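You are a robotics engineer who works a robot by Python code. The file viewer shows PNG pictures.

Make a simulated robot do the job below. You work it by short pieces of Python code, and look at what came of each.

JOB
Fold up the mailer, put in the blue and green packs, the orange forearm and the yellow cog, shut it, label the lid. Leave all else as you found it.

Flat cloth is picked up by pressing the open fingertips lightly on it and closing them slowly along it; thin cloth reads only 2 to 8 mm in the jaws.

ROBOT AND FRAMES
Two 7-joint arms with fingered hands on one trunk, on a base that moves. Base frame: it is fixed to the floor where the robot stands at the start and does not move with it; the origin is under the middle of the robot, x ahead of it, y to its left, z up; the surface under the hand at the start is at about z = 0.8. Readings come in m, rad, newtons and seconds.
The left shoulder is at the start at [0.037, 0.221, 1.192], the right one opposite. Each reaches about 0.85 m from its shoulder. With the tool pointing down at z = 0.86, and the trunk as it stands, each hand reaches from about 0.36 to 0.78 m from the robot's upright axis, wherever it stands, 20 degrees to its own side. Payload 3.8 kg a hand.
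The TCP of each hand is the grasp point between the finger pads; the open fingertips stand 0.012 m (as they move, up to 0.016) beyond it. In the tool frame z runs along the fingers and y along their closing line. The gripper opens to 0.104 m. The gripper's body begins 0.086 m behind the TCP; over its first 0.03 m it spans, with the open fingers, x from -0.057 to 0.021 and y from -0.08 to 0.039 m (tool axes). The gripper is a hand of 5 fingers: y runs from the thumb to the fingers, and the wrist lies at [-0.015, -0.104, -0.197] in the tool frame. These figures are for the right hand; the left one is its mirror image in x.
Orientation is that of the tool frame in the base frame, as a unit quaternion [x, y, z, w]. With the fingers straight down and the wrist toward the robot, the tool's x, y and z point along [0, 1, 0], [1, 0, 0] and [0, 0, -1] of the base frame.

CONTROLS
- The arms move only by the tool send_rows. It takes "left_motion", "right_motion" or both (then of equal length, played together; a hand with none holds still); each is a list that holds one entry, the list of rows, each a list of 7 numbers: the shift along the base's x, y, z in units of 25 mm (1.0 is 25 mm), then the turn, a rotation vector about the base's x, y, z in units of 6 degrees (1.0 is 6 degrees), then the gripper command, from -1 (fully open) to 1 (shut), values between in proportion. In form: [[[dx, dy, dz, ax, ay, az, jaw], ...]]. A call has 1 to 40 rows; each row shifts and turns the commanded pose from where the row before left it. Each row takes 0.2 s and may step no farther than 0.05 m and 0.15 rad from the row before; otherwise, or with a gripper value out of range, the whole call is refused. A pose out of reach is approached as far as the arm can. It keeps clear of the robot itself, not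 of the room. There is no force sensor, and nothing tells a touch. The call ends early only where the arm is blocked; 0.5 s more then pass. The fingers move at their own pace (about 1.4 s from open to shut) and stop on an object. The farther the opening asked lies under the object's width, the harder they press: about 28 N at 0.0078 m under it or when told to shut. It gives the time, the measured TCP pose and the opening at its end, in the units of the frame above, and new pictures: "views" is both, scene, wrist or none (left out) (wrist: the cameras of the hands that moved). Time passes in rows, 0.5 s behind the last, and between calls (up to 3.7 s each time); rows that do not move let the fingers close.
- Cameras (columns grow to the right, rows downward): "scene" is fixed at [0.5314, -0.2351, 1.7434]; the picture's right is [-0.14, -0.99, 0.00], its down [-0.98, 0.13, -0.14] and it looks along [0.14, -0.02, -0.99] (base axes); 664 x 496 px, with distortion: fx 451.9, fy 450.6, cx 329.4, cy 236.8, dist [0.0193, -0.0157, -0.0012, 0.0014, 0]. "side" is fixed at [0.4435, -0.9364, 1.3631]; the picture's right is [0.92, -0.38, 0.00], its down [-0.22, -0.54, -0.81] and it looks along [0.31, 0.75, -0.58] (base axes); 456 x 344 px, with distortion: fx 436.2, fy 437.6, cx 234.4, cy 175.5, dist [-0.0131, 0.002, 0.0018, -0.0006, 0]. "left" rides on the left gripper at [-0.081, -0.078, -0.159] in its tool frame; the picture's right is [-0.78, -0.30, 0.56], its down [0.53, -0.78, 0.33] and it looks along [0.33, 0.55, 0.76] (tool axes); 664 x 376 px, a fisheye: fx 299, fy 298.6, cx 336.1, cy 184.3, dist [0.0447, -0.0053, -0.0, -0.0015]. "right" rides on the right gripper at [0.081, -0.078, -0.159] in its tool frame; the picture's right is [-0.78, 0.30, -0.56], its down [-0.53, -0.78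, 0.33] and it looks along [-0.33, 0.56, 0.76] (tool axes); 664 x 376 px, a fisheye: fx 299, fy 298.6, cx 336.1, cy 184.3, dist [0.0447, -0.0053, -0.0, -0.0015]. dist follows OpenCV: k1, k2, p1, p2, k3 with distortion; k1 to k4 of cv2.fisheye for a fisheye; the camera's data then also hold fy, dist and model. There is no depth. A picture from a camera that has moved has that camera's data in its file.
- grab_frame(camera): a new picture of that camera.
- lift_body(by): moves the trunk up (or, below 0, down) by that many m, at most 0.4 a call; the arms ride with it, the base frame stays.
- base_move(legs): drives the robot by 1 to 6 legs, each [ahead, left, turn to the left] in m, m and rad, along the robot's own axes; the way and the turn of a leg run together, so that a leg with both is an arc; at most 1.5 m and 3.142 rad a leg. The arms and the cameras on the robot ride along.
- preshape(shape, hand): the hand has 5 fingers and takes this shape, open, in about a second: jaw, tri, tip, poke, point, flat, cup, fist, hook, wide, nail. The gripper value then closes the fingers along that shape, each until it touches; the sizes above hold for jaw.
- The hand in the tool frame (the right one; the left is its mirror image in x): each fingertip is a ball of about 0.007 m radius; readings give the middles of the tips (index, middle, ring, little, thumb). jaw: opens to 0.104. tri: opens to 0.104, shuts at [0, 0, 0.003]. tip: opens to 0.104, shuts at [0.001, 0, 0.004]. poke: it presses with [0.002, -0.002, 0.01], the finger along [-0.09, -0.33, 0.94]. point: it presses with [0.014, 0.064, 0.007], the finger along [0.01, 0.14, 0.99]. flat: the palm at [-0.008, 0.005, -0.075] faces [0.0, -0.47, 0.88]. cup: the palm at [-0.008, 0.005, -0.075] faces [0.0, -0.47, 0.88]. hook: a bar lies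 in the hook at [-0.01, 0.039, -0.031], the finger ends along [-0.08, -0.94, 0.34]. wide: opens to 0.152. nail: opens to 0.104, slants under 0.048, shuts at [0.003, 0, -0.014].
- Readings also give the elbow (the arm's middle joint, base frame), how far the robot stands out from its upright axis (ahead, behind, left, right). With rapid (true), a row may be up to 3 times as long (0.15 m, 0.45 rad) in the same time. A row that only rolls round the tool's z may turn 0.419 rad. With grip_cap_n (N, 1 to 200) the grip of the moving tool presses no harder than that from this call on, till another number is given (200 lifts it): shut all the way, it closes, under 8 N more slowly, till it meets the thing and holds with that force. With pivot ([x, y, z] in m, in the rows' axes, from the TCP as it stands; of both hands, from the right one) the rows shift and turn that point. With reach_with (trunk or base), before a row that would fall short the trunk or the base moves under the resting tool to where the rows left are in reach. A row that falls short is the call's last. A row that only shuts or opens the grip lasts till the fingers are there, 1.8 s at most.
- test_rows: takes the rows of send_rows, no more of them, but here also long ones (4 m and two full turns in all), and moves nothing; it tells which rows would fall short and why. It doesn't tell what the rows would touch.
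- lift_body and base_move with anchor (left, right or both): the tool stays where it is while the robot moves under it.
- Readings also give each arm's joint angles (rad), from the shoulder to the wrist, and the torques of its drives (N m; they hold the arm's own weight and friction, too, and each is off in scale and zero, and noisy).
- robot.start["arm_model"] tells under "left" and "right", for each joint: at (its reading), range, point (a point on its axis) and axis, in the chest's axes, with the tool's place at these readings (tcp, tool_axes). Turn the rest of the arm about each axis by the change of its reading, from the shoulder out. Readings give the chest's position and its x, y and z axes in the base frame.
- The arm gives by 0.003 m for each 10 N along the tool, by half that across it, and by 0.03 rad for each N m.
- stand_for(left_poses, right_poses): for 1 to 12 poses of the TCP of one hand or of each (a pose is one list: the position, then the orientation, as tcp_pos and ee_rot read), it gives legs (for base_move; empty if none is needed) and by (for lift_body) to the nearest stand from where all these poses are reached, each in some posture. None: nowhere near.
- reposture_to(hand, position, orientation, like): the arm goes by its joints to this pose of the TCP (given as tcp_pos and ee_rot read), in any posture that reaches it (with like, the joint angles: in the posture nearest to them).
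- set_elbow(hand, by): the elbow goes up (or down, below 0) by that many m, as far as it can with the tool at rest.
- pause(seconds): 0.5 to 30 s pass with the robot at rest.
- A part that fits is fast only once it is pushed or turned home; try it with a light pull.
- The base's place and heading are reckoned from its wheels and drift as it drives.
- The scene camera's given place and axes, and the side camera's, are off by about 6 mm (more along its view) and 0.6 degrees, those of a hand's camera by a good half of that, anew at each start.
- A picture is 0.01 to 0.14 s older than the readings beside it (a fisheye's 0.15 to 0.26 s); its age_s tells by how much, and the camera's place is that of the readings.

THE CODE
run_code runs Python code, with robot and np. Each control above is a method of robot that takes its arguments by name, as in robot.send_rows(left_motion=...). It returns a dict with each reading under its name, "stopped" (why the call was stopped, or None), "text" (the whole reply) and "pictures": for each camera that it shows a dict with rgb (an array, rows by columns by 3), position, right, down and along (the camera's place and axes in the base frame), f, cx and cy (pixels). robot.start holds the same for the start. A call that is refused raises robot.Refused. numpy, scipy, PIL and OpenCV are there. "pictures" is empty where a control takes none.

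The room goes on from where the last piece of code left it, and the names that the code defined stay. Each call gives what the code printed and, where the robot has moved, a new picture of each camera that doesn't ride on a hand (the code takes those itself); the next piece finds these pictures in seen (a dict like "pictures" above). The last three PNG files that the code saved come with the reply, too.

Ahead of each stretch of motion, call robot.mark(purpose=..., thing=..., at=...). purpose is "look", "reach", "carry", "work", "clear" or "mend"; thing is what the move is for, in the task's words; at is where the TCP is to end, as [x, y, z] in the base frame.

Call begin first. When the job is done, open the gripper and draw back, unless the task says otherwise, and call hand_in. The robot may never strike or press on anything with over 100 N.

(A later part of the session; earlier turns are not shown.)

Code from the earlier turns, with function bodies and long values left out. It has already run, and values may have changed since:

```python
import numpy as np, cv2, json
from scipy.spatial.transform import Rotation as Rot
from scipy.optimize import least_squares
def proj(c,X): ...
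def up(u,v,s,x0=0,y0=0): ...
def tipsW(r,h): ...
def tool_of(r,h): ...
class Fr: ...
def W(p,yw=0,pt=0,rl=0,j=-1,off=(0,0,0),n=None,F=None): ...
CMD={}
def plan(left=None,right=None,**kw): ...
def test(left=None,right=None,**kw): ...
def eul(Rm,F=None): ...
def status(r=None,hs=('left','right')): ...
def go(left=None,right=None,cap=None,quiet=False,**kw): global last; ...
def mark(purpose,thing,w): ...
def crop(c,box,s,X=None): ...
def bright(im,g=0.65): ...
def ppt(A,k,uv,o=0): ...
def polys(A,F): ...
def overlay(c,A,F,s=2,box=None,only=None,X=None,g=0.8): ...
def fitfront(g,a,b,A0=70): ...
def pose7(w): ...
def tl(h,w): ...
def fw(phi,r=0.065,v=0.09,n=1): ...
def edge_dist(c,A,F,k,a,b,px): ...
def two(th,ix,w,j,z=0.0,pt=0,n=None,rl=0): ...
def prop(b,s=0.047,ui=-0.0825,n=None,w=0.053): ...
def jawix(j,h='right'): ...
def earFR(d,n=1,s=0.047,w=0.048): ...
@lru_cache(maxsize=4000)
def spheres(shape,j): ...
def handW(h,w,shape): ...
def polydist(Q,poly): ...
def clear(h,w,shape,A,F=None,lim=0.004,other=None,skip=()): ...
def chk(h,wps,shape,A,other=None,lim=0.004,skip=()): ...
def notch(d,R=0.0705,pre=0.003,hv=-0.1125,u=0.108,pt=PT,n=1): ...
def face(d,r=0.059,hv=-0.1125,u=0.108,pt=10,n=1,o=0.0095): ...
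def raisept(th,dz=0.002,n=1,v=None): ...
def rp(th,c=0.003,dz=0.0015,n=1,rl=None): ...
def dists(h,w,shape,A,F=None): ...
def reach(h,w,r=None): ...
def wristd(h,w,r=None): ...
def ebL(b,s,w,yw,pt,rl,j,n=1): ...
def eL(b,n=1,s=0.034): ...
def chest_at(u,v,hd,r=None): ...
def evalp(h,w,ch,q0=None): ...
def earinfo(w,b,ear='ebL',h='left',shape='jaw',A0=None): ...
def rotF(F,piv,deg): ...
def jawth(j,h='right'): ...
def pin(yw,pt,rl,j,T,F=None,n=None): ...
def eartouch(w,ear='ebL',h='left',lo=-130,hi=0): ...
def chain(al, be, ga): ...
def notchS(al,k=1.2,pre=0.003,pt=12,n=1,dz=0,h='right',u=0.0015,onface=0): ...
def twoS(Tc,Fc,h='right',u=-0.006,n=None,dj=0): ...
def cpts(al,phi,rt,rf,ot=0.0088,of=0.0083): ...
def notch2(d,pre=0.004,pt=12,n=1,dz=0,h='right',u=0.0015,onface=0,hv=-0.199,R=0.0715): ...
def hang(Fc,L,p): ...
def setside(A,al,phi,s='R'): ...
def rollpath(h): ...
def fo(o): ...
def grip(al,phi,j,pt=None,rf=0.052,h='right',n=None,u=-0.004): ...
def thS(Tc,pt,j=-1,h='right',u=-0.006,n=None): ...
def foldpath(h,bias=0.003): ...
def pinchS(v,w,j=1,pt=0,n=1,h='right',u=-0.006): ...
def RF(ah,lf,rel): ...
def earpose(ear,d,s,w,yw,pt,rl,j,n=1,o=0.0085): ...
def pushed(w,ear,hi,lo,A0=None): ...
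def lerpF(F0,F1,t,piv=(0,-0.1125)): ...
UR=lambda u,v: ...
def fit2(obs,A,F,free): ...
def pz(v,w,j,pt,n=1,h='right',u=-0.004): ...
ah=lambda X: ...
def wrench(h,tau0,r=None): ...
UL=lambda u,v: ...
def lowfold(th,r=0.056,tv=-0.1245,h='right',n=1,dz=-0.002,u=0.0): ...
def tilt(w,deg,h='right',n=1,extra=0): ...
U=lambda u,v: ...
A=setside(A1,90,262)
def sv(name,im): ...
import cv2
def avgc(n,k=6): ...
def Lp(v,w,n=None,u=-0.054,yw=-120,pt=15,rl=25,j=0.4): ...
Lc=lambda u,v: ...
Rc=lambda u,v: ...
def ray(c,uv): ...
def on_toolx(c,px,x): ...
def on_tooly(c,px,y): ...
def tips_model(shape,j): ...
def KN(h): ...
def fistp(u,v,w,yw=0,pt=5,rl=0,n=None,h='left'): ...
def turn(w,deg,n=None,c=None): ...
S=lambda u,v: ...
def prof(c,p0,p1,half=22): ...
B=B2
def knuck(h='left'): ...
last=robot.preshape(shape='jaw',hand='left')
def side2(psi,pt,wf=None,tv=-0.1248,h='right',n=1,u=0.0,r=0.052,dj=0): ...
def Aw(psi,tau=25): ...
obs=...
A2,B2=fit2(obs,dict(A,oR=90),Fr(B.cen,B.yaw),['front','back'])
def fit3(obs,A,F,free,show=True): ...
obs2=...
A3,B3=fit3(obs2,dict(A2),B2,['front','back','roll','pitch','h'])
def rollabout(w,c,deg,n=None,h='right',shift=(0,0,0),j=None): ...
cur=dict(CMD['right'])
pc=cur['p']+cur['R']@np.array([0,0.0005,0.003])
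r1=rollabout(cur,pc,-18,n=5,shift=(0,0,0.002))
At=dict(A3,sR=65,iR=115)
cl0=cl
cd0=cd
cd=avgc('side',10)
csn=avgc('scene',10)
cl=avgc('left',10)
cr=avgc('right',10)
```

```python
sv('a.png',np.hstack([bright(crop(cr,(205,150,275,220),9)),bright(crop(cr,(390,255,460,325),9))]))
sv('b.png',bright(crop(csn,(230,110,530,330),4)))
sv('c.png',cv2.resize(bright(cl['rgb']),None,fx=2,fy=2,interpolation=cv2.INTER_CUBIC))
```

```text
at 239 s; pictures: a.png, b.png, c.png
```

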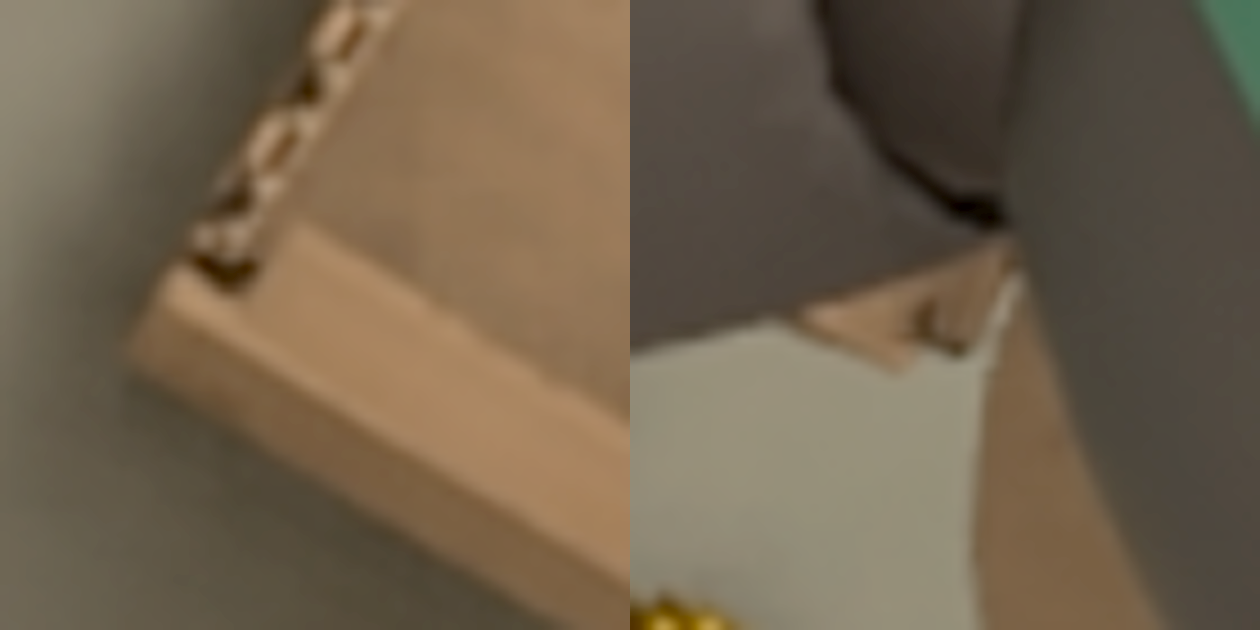

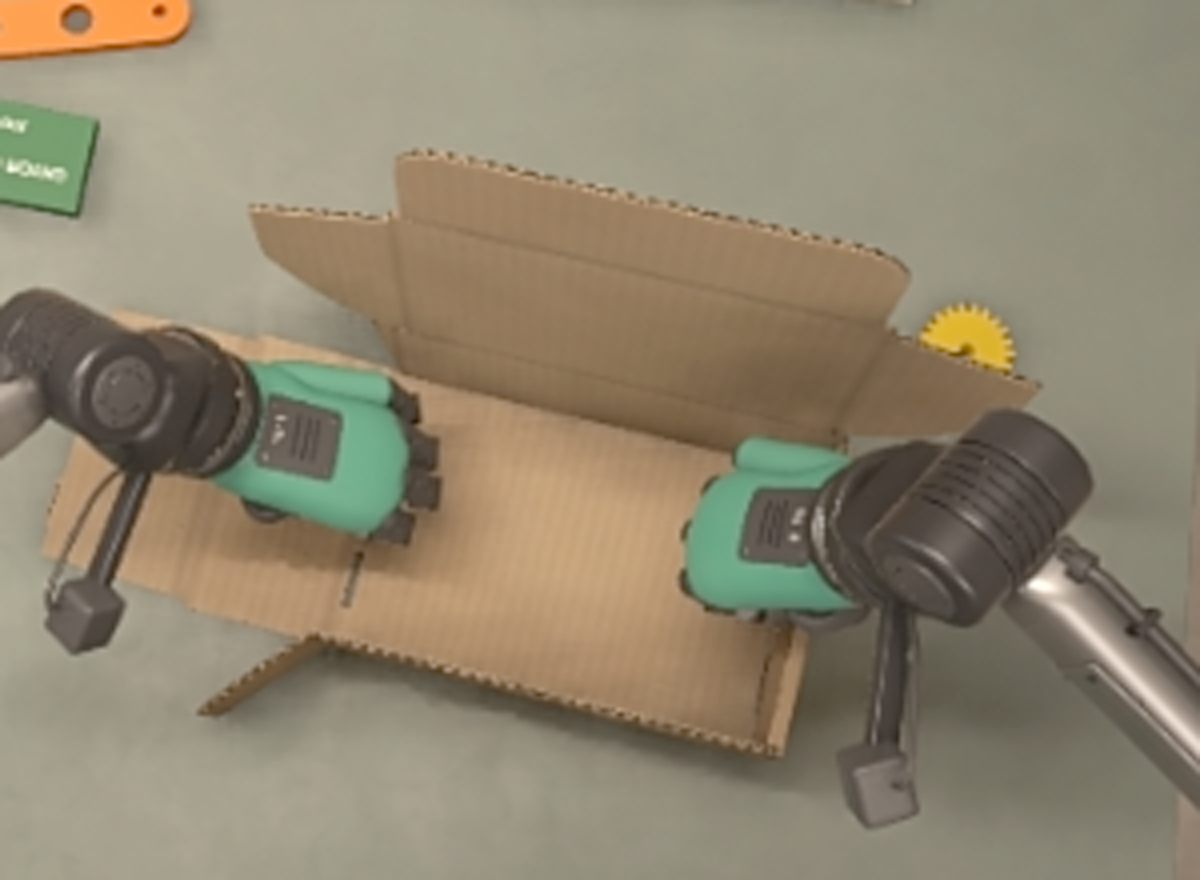

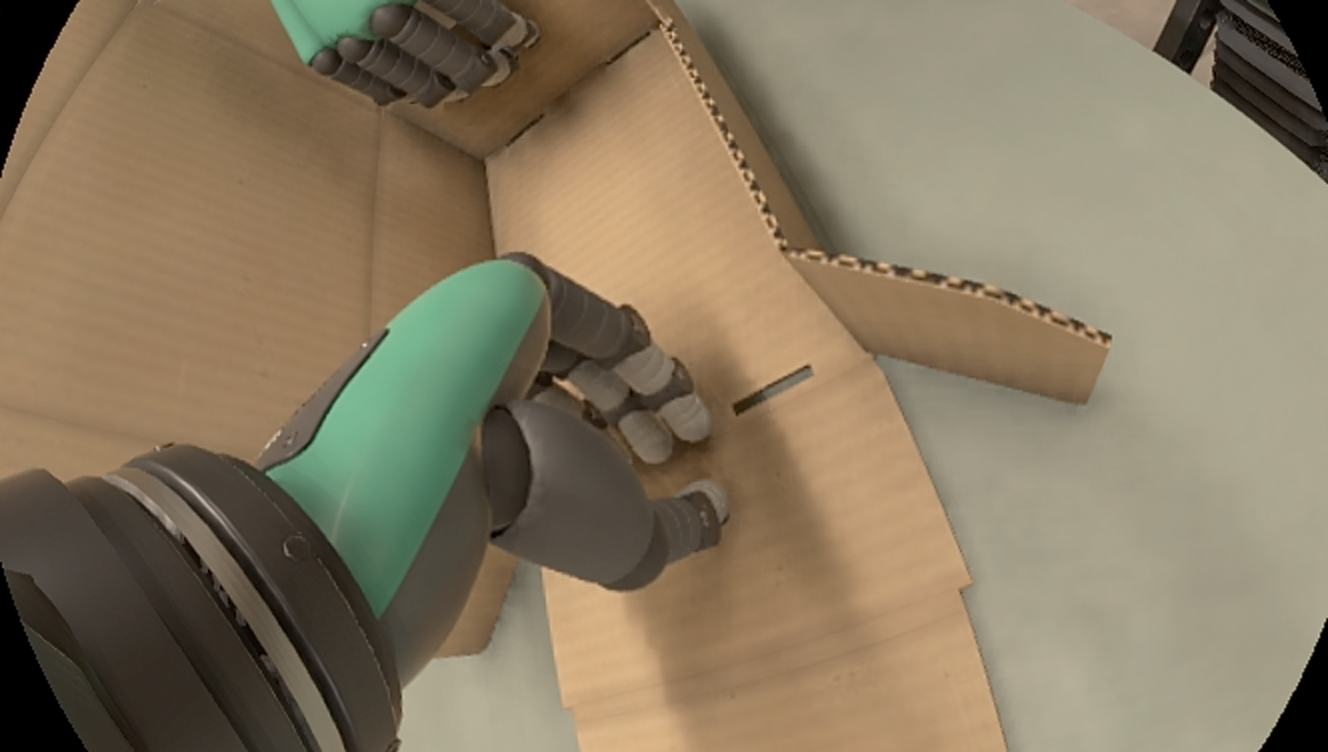

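```python
cl=avgc('left',24)
def enh(im):
    lab=cv2.cvtColor(im,cv2.COLOR_RGB2LAB).astype(float)
    for k,g in enumerate((2.0,3,3)): lab[...,k]=(lab[...,k]-lab[...,k].mean())*g+(135 if k==0 else 128)
    return cv2.cvtColor(np.clip(lab,0,255).astype(np.uint8),cv2.COLOR_LAB2RGB)
def prof2(c,p0,p1,half=12,s=10):
    p0=np.array(p0,float);p1=np.array(p1,float); L=np.linalg.norm(p1-p0); d=(p1-p0)/L; n=np.array([d[1],-d[0]])
    T,Sg=np.meshgrid(np.arange(0,L,1/s),np.arange(half,-half,-1/(2*s)))
    P=p0+T[...,None]*d+Sg[...,None]*n
    return cv2.remap(c['rgb'],P[...,0].astype(np.float32),P[...,1].astype(np.float32),cv2.INTER_CUBIC)
sv('a.png',np.vstack([enh(prof2(c,(238,84),(334,10))) for c in (cl0,cl)]))
```

```text
at 239 s; pictures: a.png
```

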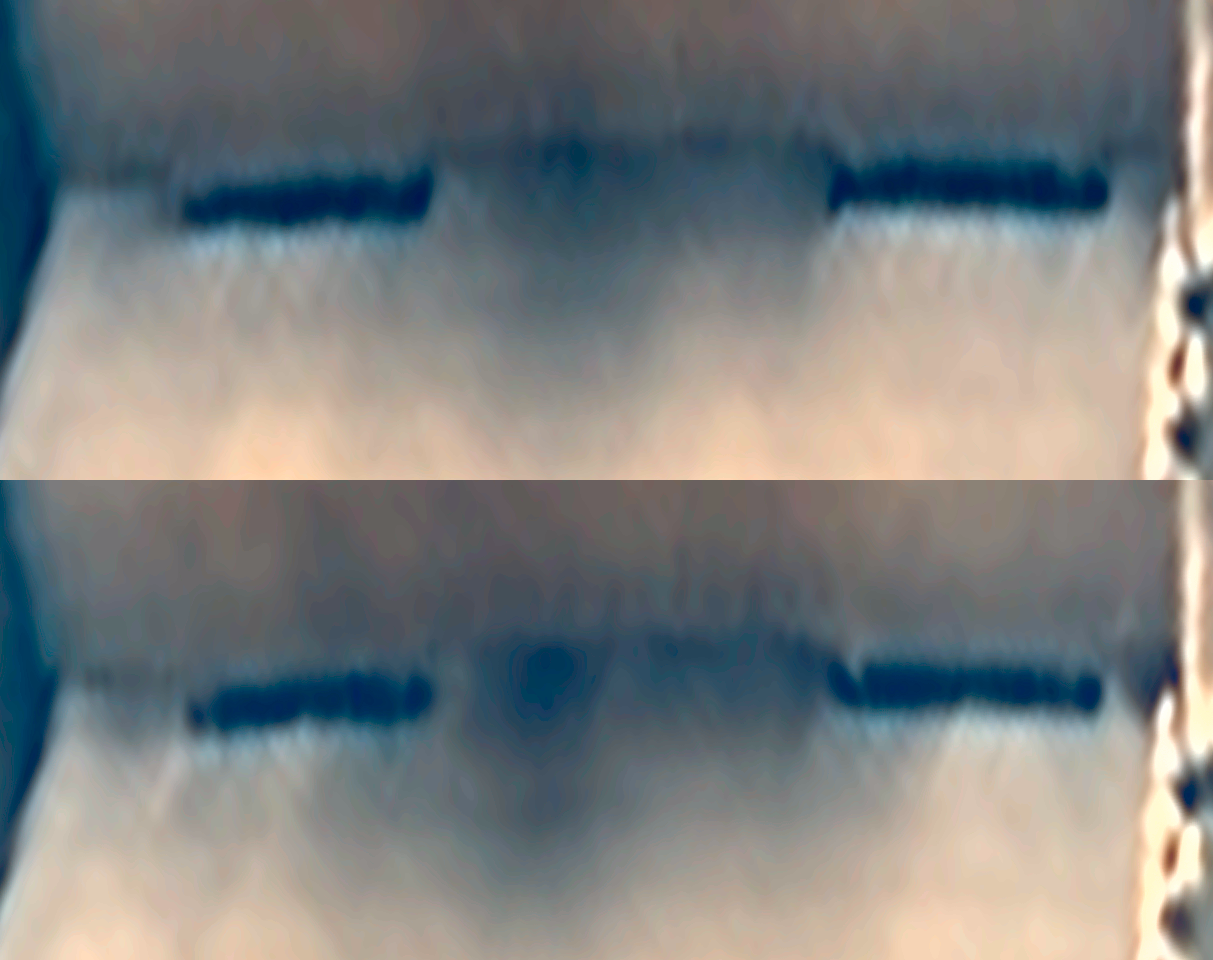

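```python
cur=dict(CMD['right']); pc=cur['p']+cur['R']@np.array([0,0.0005,0.003])
r2=rollabout(cur,pc,14,n=4,shift=(0,0,-0.001))
lh2=W((-0.010,0.132,-0.002),-84,0,0,j=0.55,n=2)
mark('work','mailer (square the back wall)',r2)
go(left=[lh2],quiet=True)
go(right=[r2],cap=2.5); status(hs=['left'])
cl=avgc('left',6); cr=avgc('right',4); csn=avgc('scene',4); cd1=cd; cd=avgc('side',8)
sv('b.png',np.hstack([bright(crop(c,(215,205,265,275),12)) for c in (cd1,cd)]))
```

```text
t 241.0 4 rows
right jaw tcp [-0.0018 -0.1052  0.0842] ypr [ 89.8 -12.2   0.1] err mm [-1.8 -0.1  1.5] deg [-0.2  0.1 -0.2] w 0.0074
   idx [-0.008  -0.0951  0.0769] mid [ 0.009  -0.0941  0.0779] thumb [-0.0013 -0.1172  0.0843] | tool idx [0.0063, 0.0114, 0.005] th [-0.0005, -0.0118, 0.0025]
   q [0.955, 0.81, -0.956, 1.792, 1.374, -1.367, -0.623] tau [12.28, 5.73, 7.33, 2.28, 0.24, 0.07, -0.04] elbow [-0.19 -0.42  0.26]
left jaw tcp [-0.0067  0.1278  0.0145] ypr [-84.1   1.    0. ] err mm [ 3.3 -4.2 16.5] deg [-1.  -0.1 -0.1] w 0.0217
   idx [-0.011   0.1107  0.0118] mid [0.0061 0.1113 0.0108] thumb [-0.0093  0.1404  0.0121] | tool idx [-0.006, 0.0165, 0.003] th [-0.0013, -0.0128, 0.0022]
   q [1.503, 0.71, -1.873, 1.454, 2.183, -0.801, -1.244] tau [3.23, 3.58, -4.75, -4.24, -2.8, -0.15, -0.43] elbow [-0.26  0.39  0.34]
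at 241 s; pictures: scene, side, b.png
```

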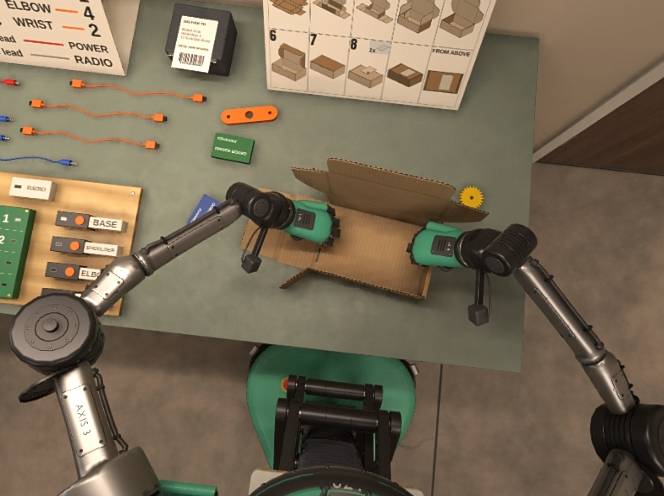

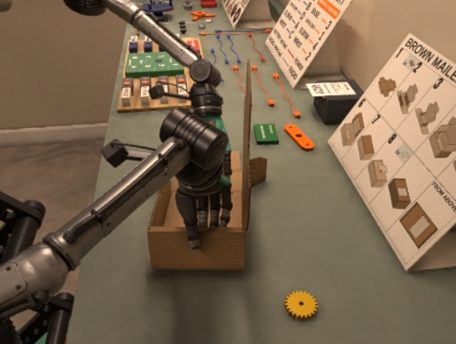

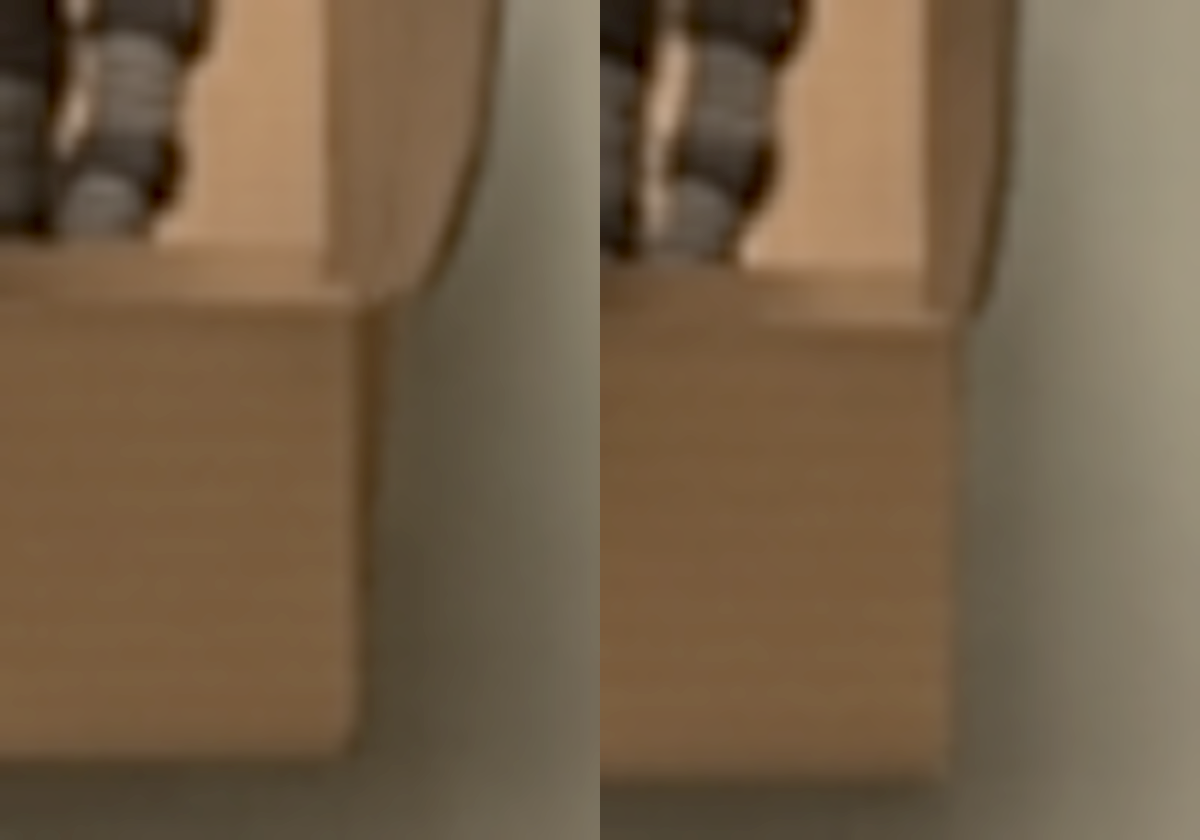

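```python
cur=dict(CMD['right']); pc=cur['p']+cur['R']@np.array([0,0.0005,0.003])
dn=tilt(cur,-5.3,n=3); print(B.b(dn['p']),eul(dn['R']))
dn2=pz(-0.1140,0.050,1.0,-4,n=2,u=0.0); print(B.b(dn2['p']))
mark('carry','mailer (set its right end down, ears clamped)',dn2)
go(right=[dict(cur,n=2),dn,dn2],cap=8)
cl=avgc('left',10); cd=avgc('side',6)
sv('a.png',enh(prof2(cl,(248,96),(344,20))))
sv('b.png',bright(crop(cd,(135,205,265,290),8)))
```

```text
[ 0.     -0.1118  0.0618] [90.  -6.7 -0. ]
[-0.     -0.1137  0.054 ]
t 242.8 7 rows
right jaw tcp [-0.0022 -0.112   0.0622] ypr [90.  -3.7 -0.3] err mm [-2.2  1.7  8.2] deg [ 0.3 -0.3  0.1] w 0.0069
   idx [-0.0086 -0.1029  0.0575] mid [ 0.0087 -0.1027  0.0592] thumb [-0.002  -0.1224  0.0598] | tool idx [0.0064, 0.0094, 0.0041] th [-0.0002, -0.0102, 0.0031]
   q [0.831, 0.876, -0.895, 1.777, 1.475, -1.21, -0.778] tau [7.89, 10.48, 4.2, 0.44, -0.77, -0.51, -0.06] elbow [-0.22 -0.43  0.25]
at 243 s; pictures: scene, side, a.png, b.png
```

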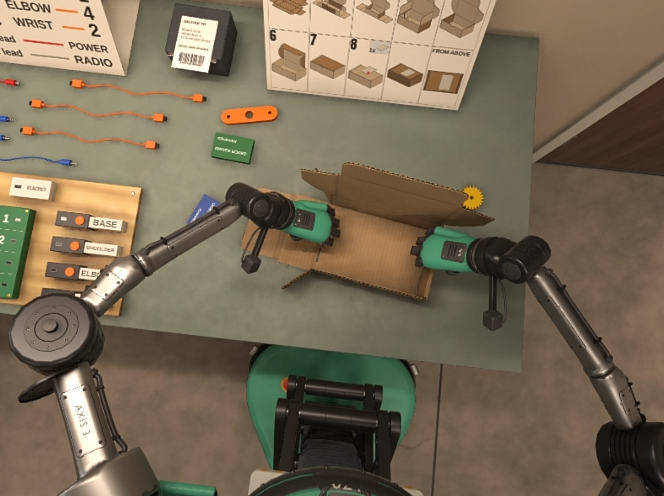

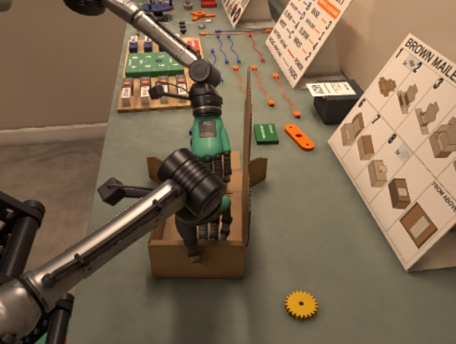

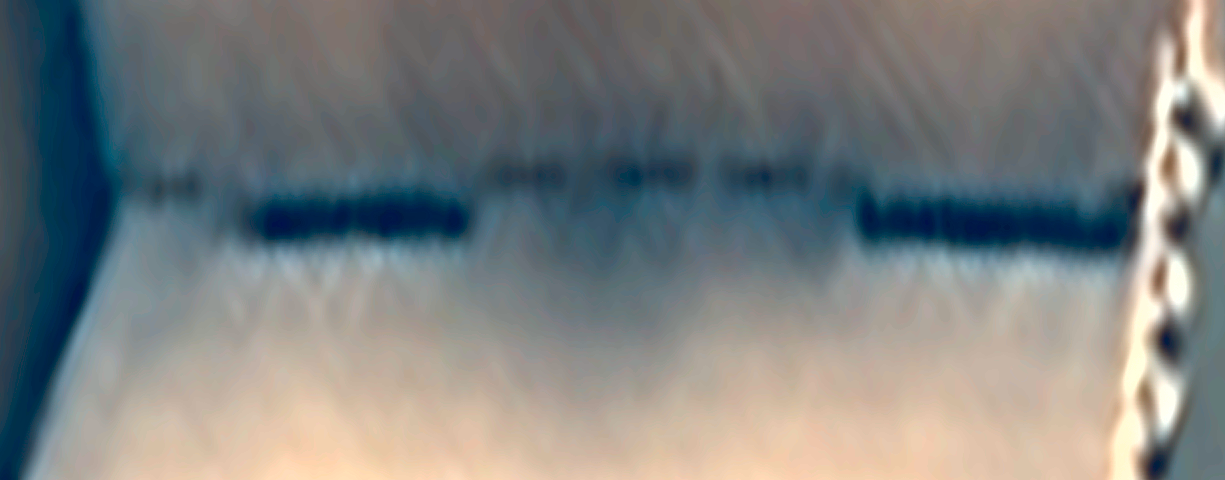

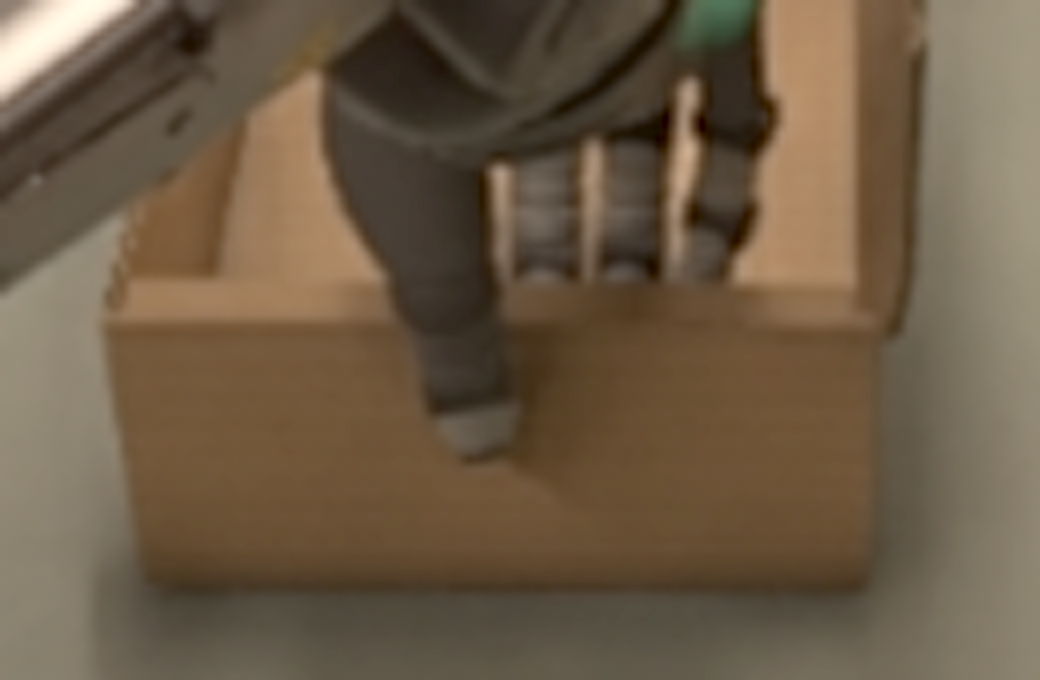

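```python
B=Fr(B3.cen*0.5+B.cen*0.5,np.radians(-22.6)); A.update(front=89.5,back=88.5,oR=90,sR=60,iR=120,ebL=-48,roll=0,pitch=0,h=0)
T=B.b(tipsW(last,'right')); print('wall centre v',(T[0,1]+T[4,1])/2)
La=[W((-0.010,0.131,0.035),-84,j=0.55,n=2),W((-0.03,0.075,0.115),-72,j=0.55,n=3)]
mark('reach','mailer right side wall top (fist to press it)',fistp(-0.058,-0.1105,0.1,-20))
go(left=La,quiet=True)
last=robot.preshape(shape='fist',hand='left'); CMD['left']['j']=-1
Lb=[fistp(-0.065,-0.04,0.135,-35,4,0,n=5),fistp(-0.060,-0.105,0.112,-20,5,0,n=3),fistp(-0.059,-0.1105,0.098,-20,5,0,n=1)]
sq=plan(Lb); pR,RR=tool_of(last,'right'); oth=(dict(p=pR,R=RR.as_matrix(),j=0.88),'jaw')
cc=[clear('left',a,'fist',A,other=oth,lim=0.008) for a in sq['left']]; print(cc)
print(clear('left',fistp(-0.059,-0.1105,0.085,-20,5,0),'fist',A,other=oth,lim=0.008))
test(left=Lb)
```

```text
wall centre v -0.11301721653475924
[[], [], [], [], [], [], ['OTHER palm/palm 17'], ['OTHER palm/palm 11'], ['OTHER palm/palm 8']]
['front:midM 4', 'efR:midP 5', 'oR:midP 5', 'sR:midP -1', 'iR:midP -1', 'OTHER palm/palm 8']
9 rows: every row is in reach
left fingertips at the last pose, as now bent (base frame): [[0.493, -0.41, 0.92], [0.503, -0.398, 0.921], [0.511, -0.384, 0.923], [0.52, -0.375, 0.927], [0.504, -0.441, 0.888]]
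at 246 s; pictures: scene, side
```

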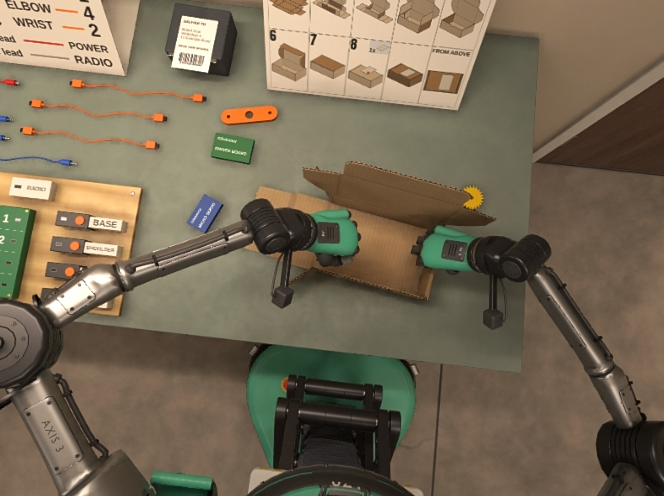

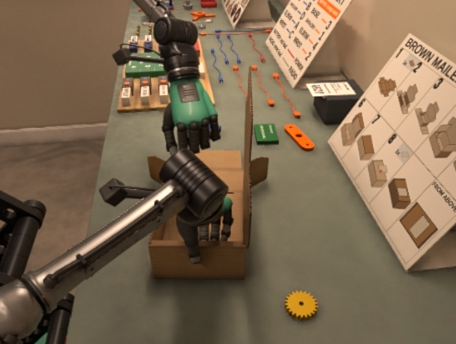

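```python
Lb=[fistp(-0.066,-0.04,0.135,-35,4,0,n=5),fistp(-0.062,-0.103,0.112,-20,3,0,n=3),fistp(-0.061,-0.1105,0.097,-20,3,0,n=1)]
go(left=Lb,quiet=True); print('knuckle',knuck())
crA=avgc('right',8)
p2=fistp(-0.061,-0.1105,0.074,-20,3,0,n=4)
mark('work','mailer right side wall (press its top down)',p2)
go(right=[dict(CMD['right'],p=CMD['right']['p']+[0,0,0.003],n=1)],cap=4,quiet=True)
go(left=[p2,dict(p2,n=1)]); status(hs=['right']); print('knuckle',knuck())
crB=avgc('right',8); cd=avgc('side',6)
sv('a.png',np.hstack([bright(crop(c,(200,110,400,310),3.3)) for c in (crA,crB)]))
sv('b.png',bright(crop(cd,(135,205,265,290),8)))
```

```text
knuckle [-0.0595 -0.1106  0.099 ]
t 251.0 5 rows
left fist tcp [-0.0795 -0.1114  0.0542] ypr [-20.3   4.6   0.1] err mm [ 4.7  0.2 10.4] deg [-0.4 -1.5 -0.3] w 0.096
   idx [-0.0916 -0.1139  0.1115] mid [-0.0877 -0.0978  0.1129] thumb [-0.071  -0.1358  0.0745] | tool idx [-0.0064, -0.0059, -0.058] th [-0.0199, 0.018, -0.019]
   q [1.534, 0.176, -1.922, 1.929, 0.543, -1.18, 1.588] tau [5.67, 1.18, -1.17, -0.74, 1.47, 0.06, 0.09] elbow [-0.19  0.26  0.35]
right jaw tcp [-0.0006 -0.1136  0.0585] ypr [89.5 -4.   0. ] err mm [-0.2  0.5  1.5] deg [ 0.   0.  -0.1] w 0.0074
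   idx [-0.0073 -0.1046  0.0539] mid [ 0.0109 -0.104   0.0543] thumb [-0.0004 -0.1253  0.0565] | tool idx [0.0068, 0.0093, 0.004] th [-0.0003, -0.0115, 0.0028]
   q [0.827, 0.878, -0.897, 1.772, 1.475, -1.21, -0.78] tau [9.8, 5.14, 5.22, 2.71, 0.86, 0.18, 0.06] elbow [-0.22 -0.43  0.25]
knuckle [-0.0571 -0.1102  0.085 ]
at 251 s; pictures: scene, side, a.png, b.png
```

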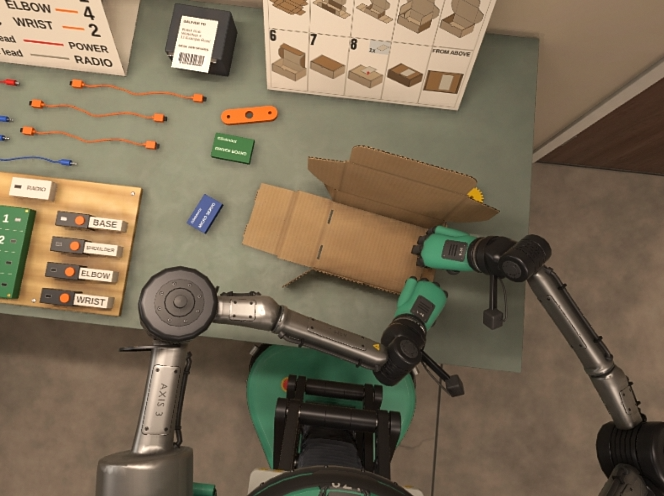

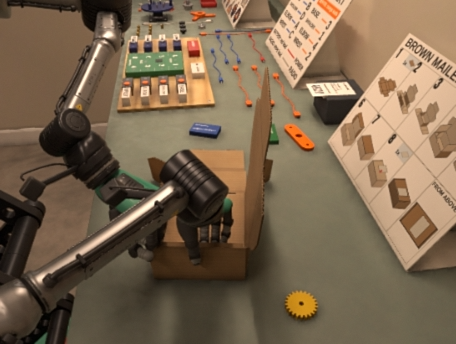

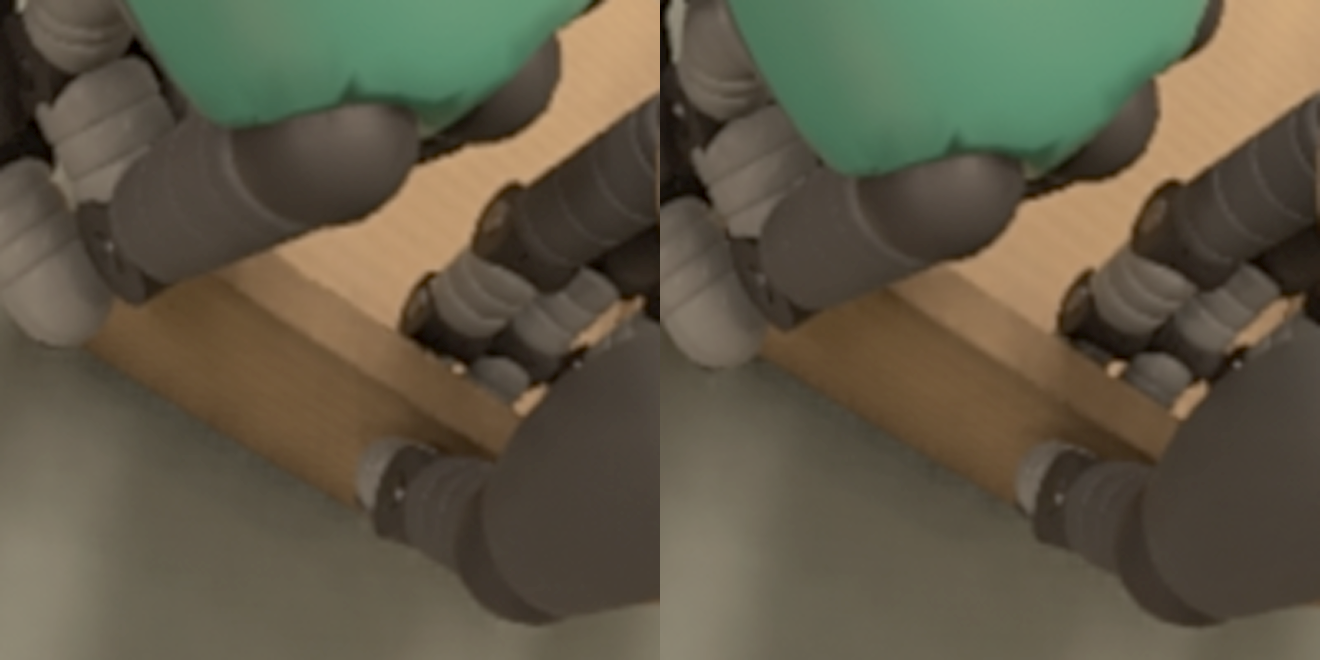

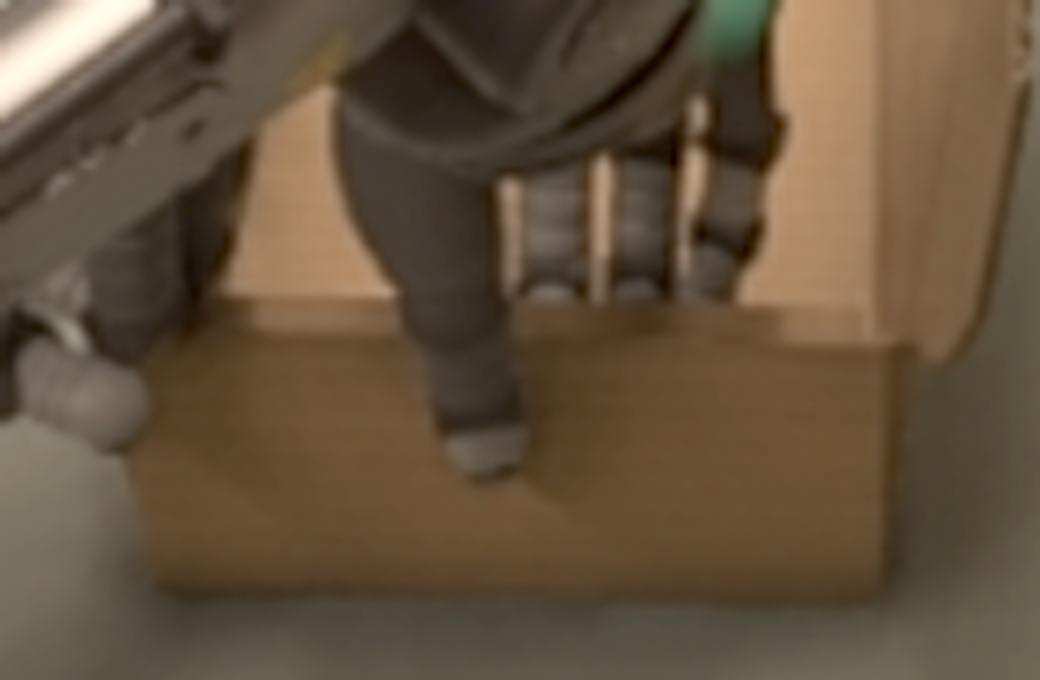

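```python
sv('a.png',np.vstack([enh(prof2(c,(268,190),(345,243),half=16,s=10)) for c in (crA,crB)]))
for c in (crA,crB):
    X=B.w((-0.03,-0.113,0.077)); d=B.R.T@(c['position']-X); print('elev',np.degrees(np.arctan2(d[2],-d[1])),np.linalg.norm(d))
cs_=avgc('scene',8); sv('b.png',np.hstack([bright(crop(c,(390,255,450,305),10)) for c in (csn,cs_)]))
```

```text
elev 64.99560919244803 0.1652793398665727
elev 64.92802176540137 0.16620061608753814
at 251 s; pictures: a.png, b.png
```

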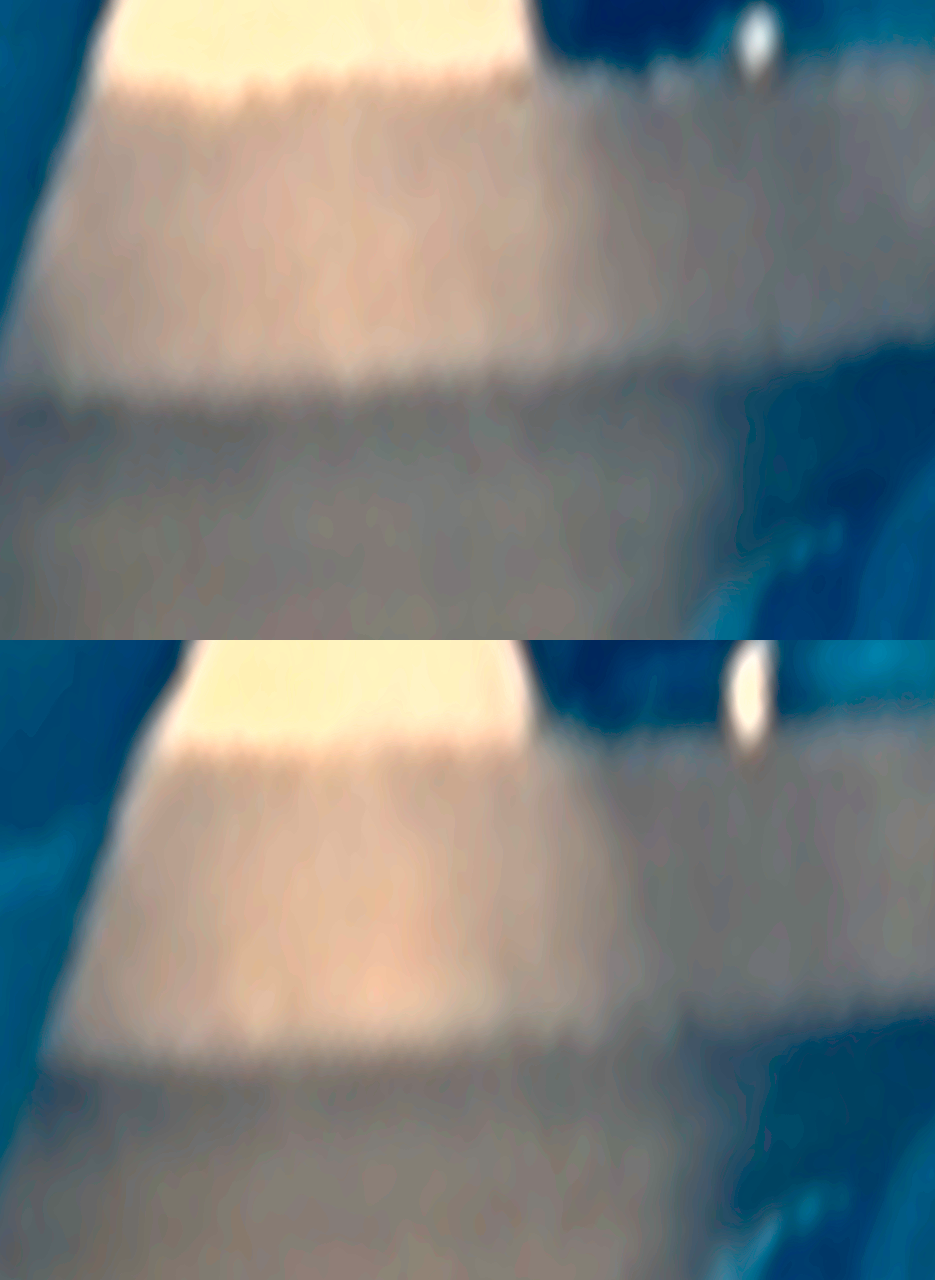

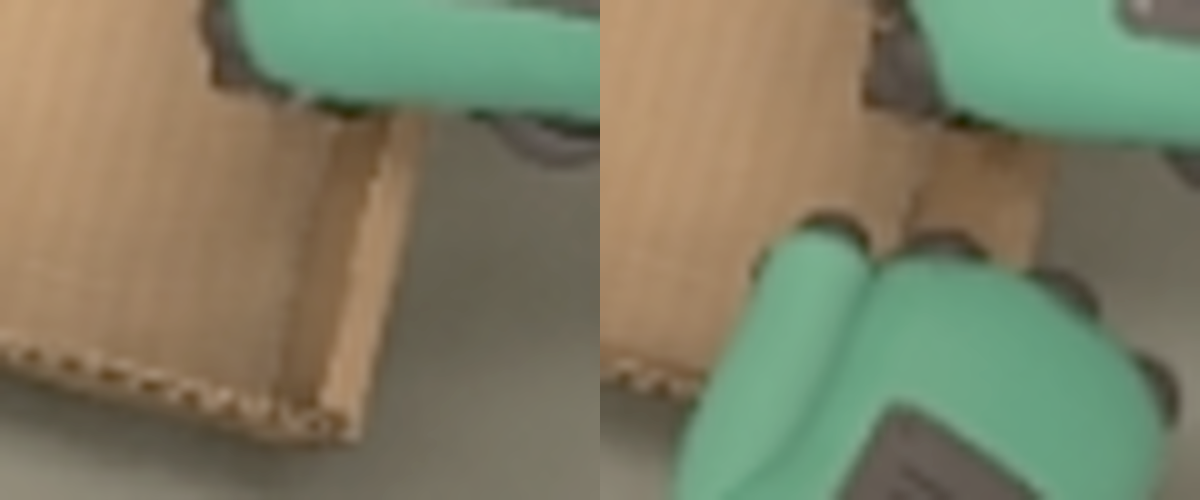

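```python
sv('a.png',np.vstack([overlay(c,dict(A,back=b),B,1.7,only=['lid','tuck','dL','back']) for c,b in ((crA,88.5),(crB,88.5))]))
sv('b.png',overlay(cs_,dict(A,back=84,front=84),B,4,(230,110,530,330)))
```

```text
at 251 s; pictures: a.png, b.png
```

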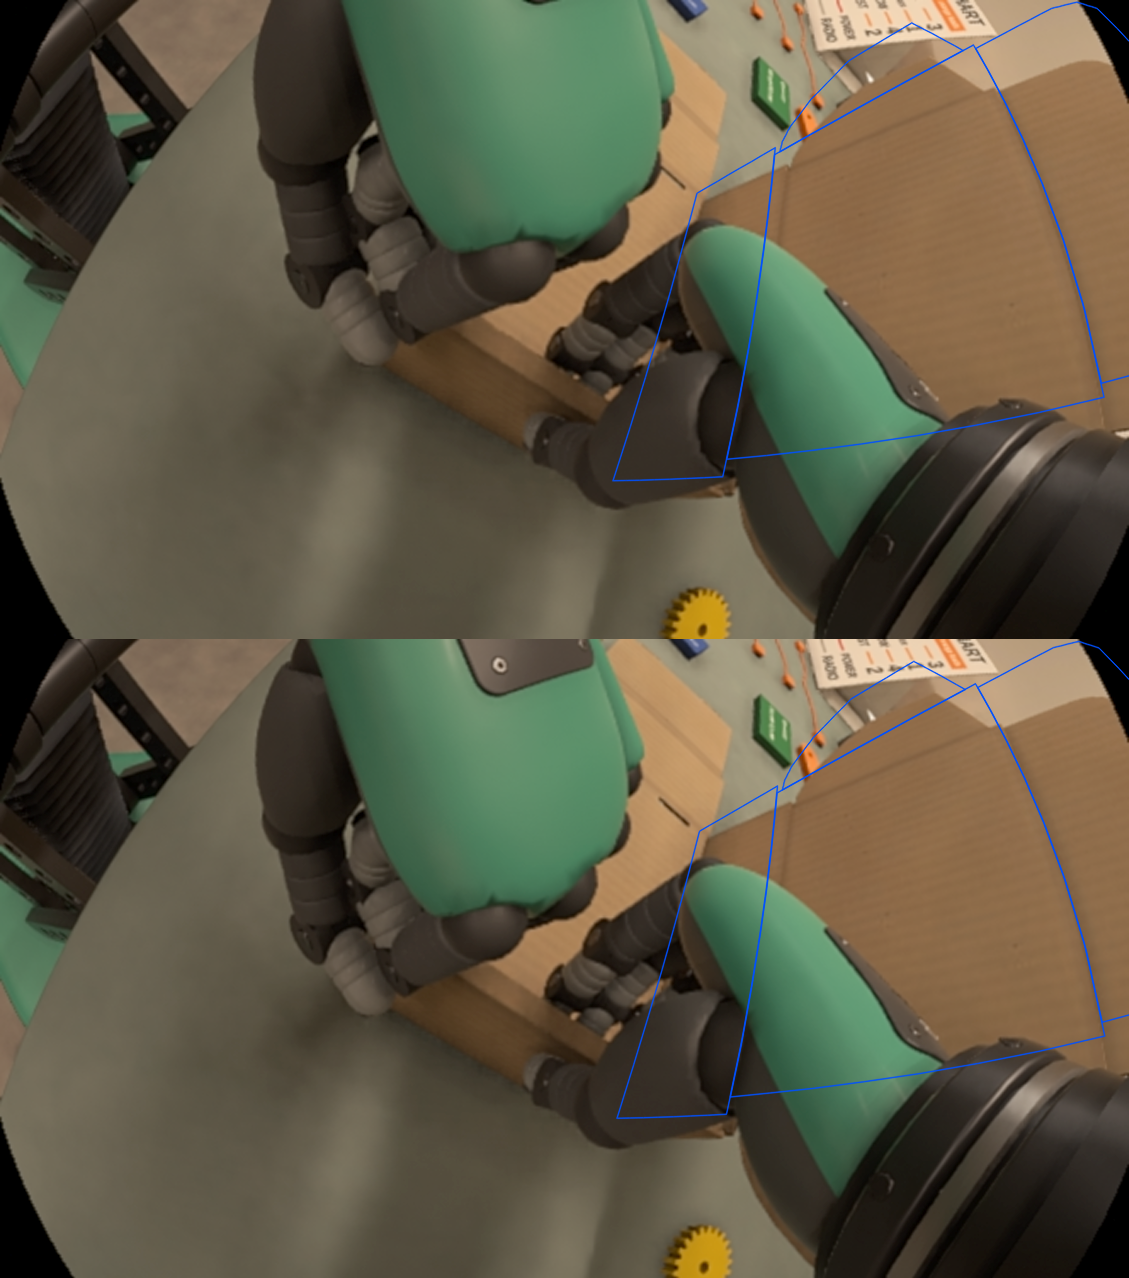

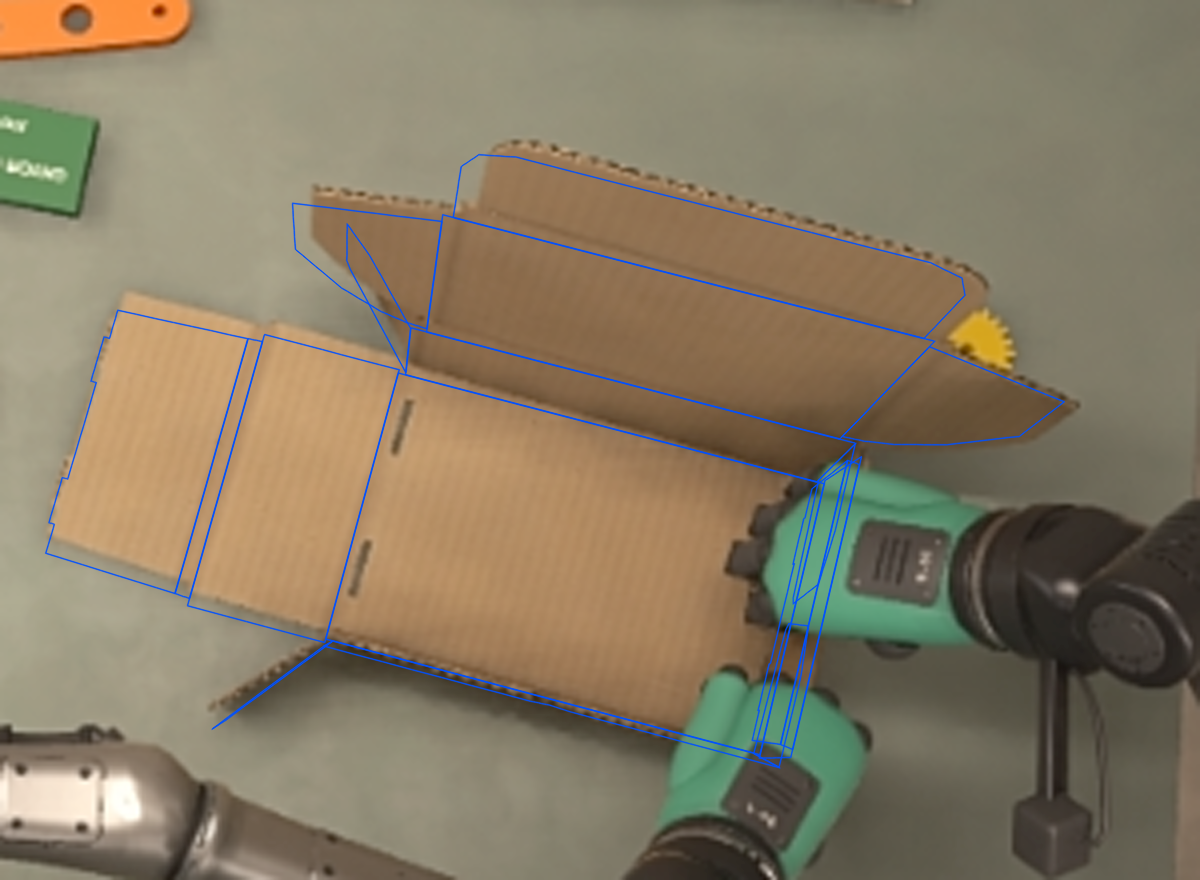

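```python
cl=avgc('left',6)
obs=[(cs_,'base',(0.0395,0.109),S(402,427)),(cs_,'base',(-0.0395,0.109),S(360,568)),
(cs_,'dL',(0.286,0.1045),S(461,205)),(cs_,'dR',(0.286,-0.1045),S(951,343)),(cs_,'dL',(0.2645,0.17),S(314,188)),(cs_,'dR',(0.2645,-0.17),S(1078,404)),
(cs_,'iL',(0.068,0.2705),S(125,292)),(cs_,'iL',(-0.068,0.2705),S(51,536)),
(cd,'oR',(-0.0755,-0.1165),up(158,592,8,135,205)),(cd,'oR',(0.0755,-0.1165),up(884,596,8,135,205)),(cd,'oR',(0.0755,-0.191),up(892,343,8,135,205)),(cd,'back',(0.148,-0.1125),up(915,340,8,135,205))]
A2,B2=fit3(obs,dict(A,back=84),B,['back','roll','h'])
sv('a.png',np.hstack([bright(crop(cl,(240,130,420,376),3.5)),overlay(cl,dict(A2,front=85),B2,3.5,(240,130,420,376),only=['front','oR'])]))
sv('b.png',np.hstack([bright(crop(cs_,(275,250,345,300),9)),overlay(cs_,dict(A2,front=85),B2,9,(275,250,345,300),only=['front','efL','base'])]))
```

```text
cen [ 0.6248 -0.3446] yaw -23.73 {'back': 83.6, 'roll': 1.0, 'h': 0.0017} res [ 0.1 -0.   0.2  0.3  0.6  0.6 -0.8  0.4 -0.3 -0.5  0.4 -0.2  0.2  0.2 -0.6 -0.1 -0.4 -0.6  0.   0.7 -0.2  0.5  1.1 -0.7]
at 251 s; pictures: a.png, b.png
```

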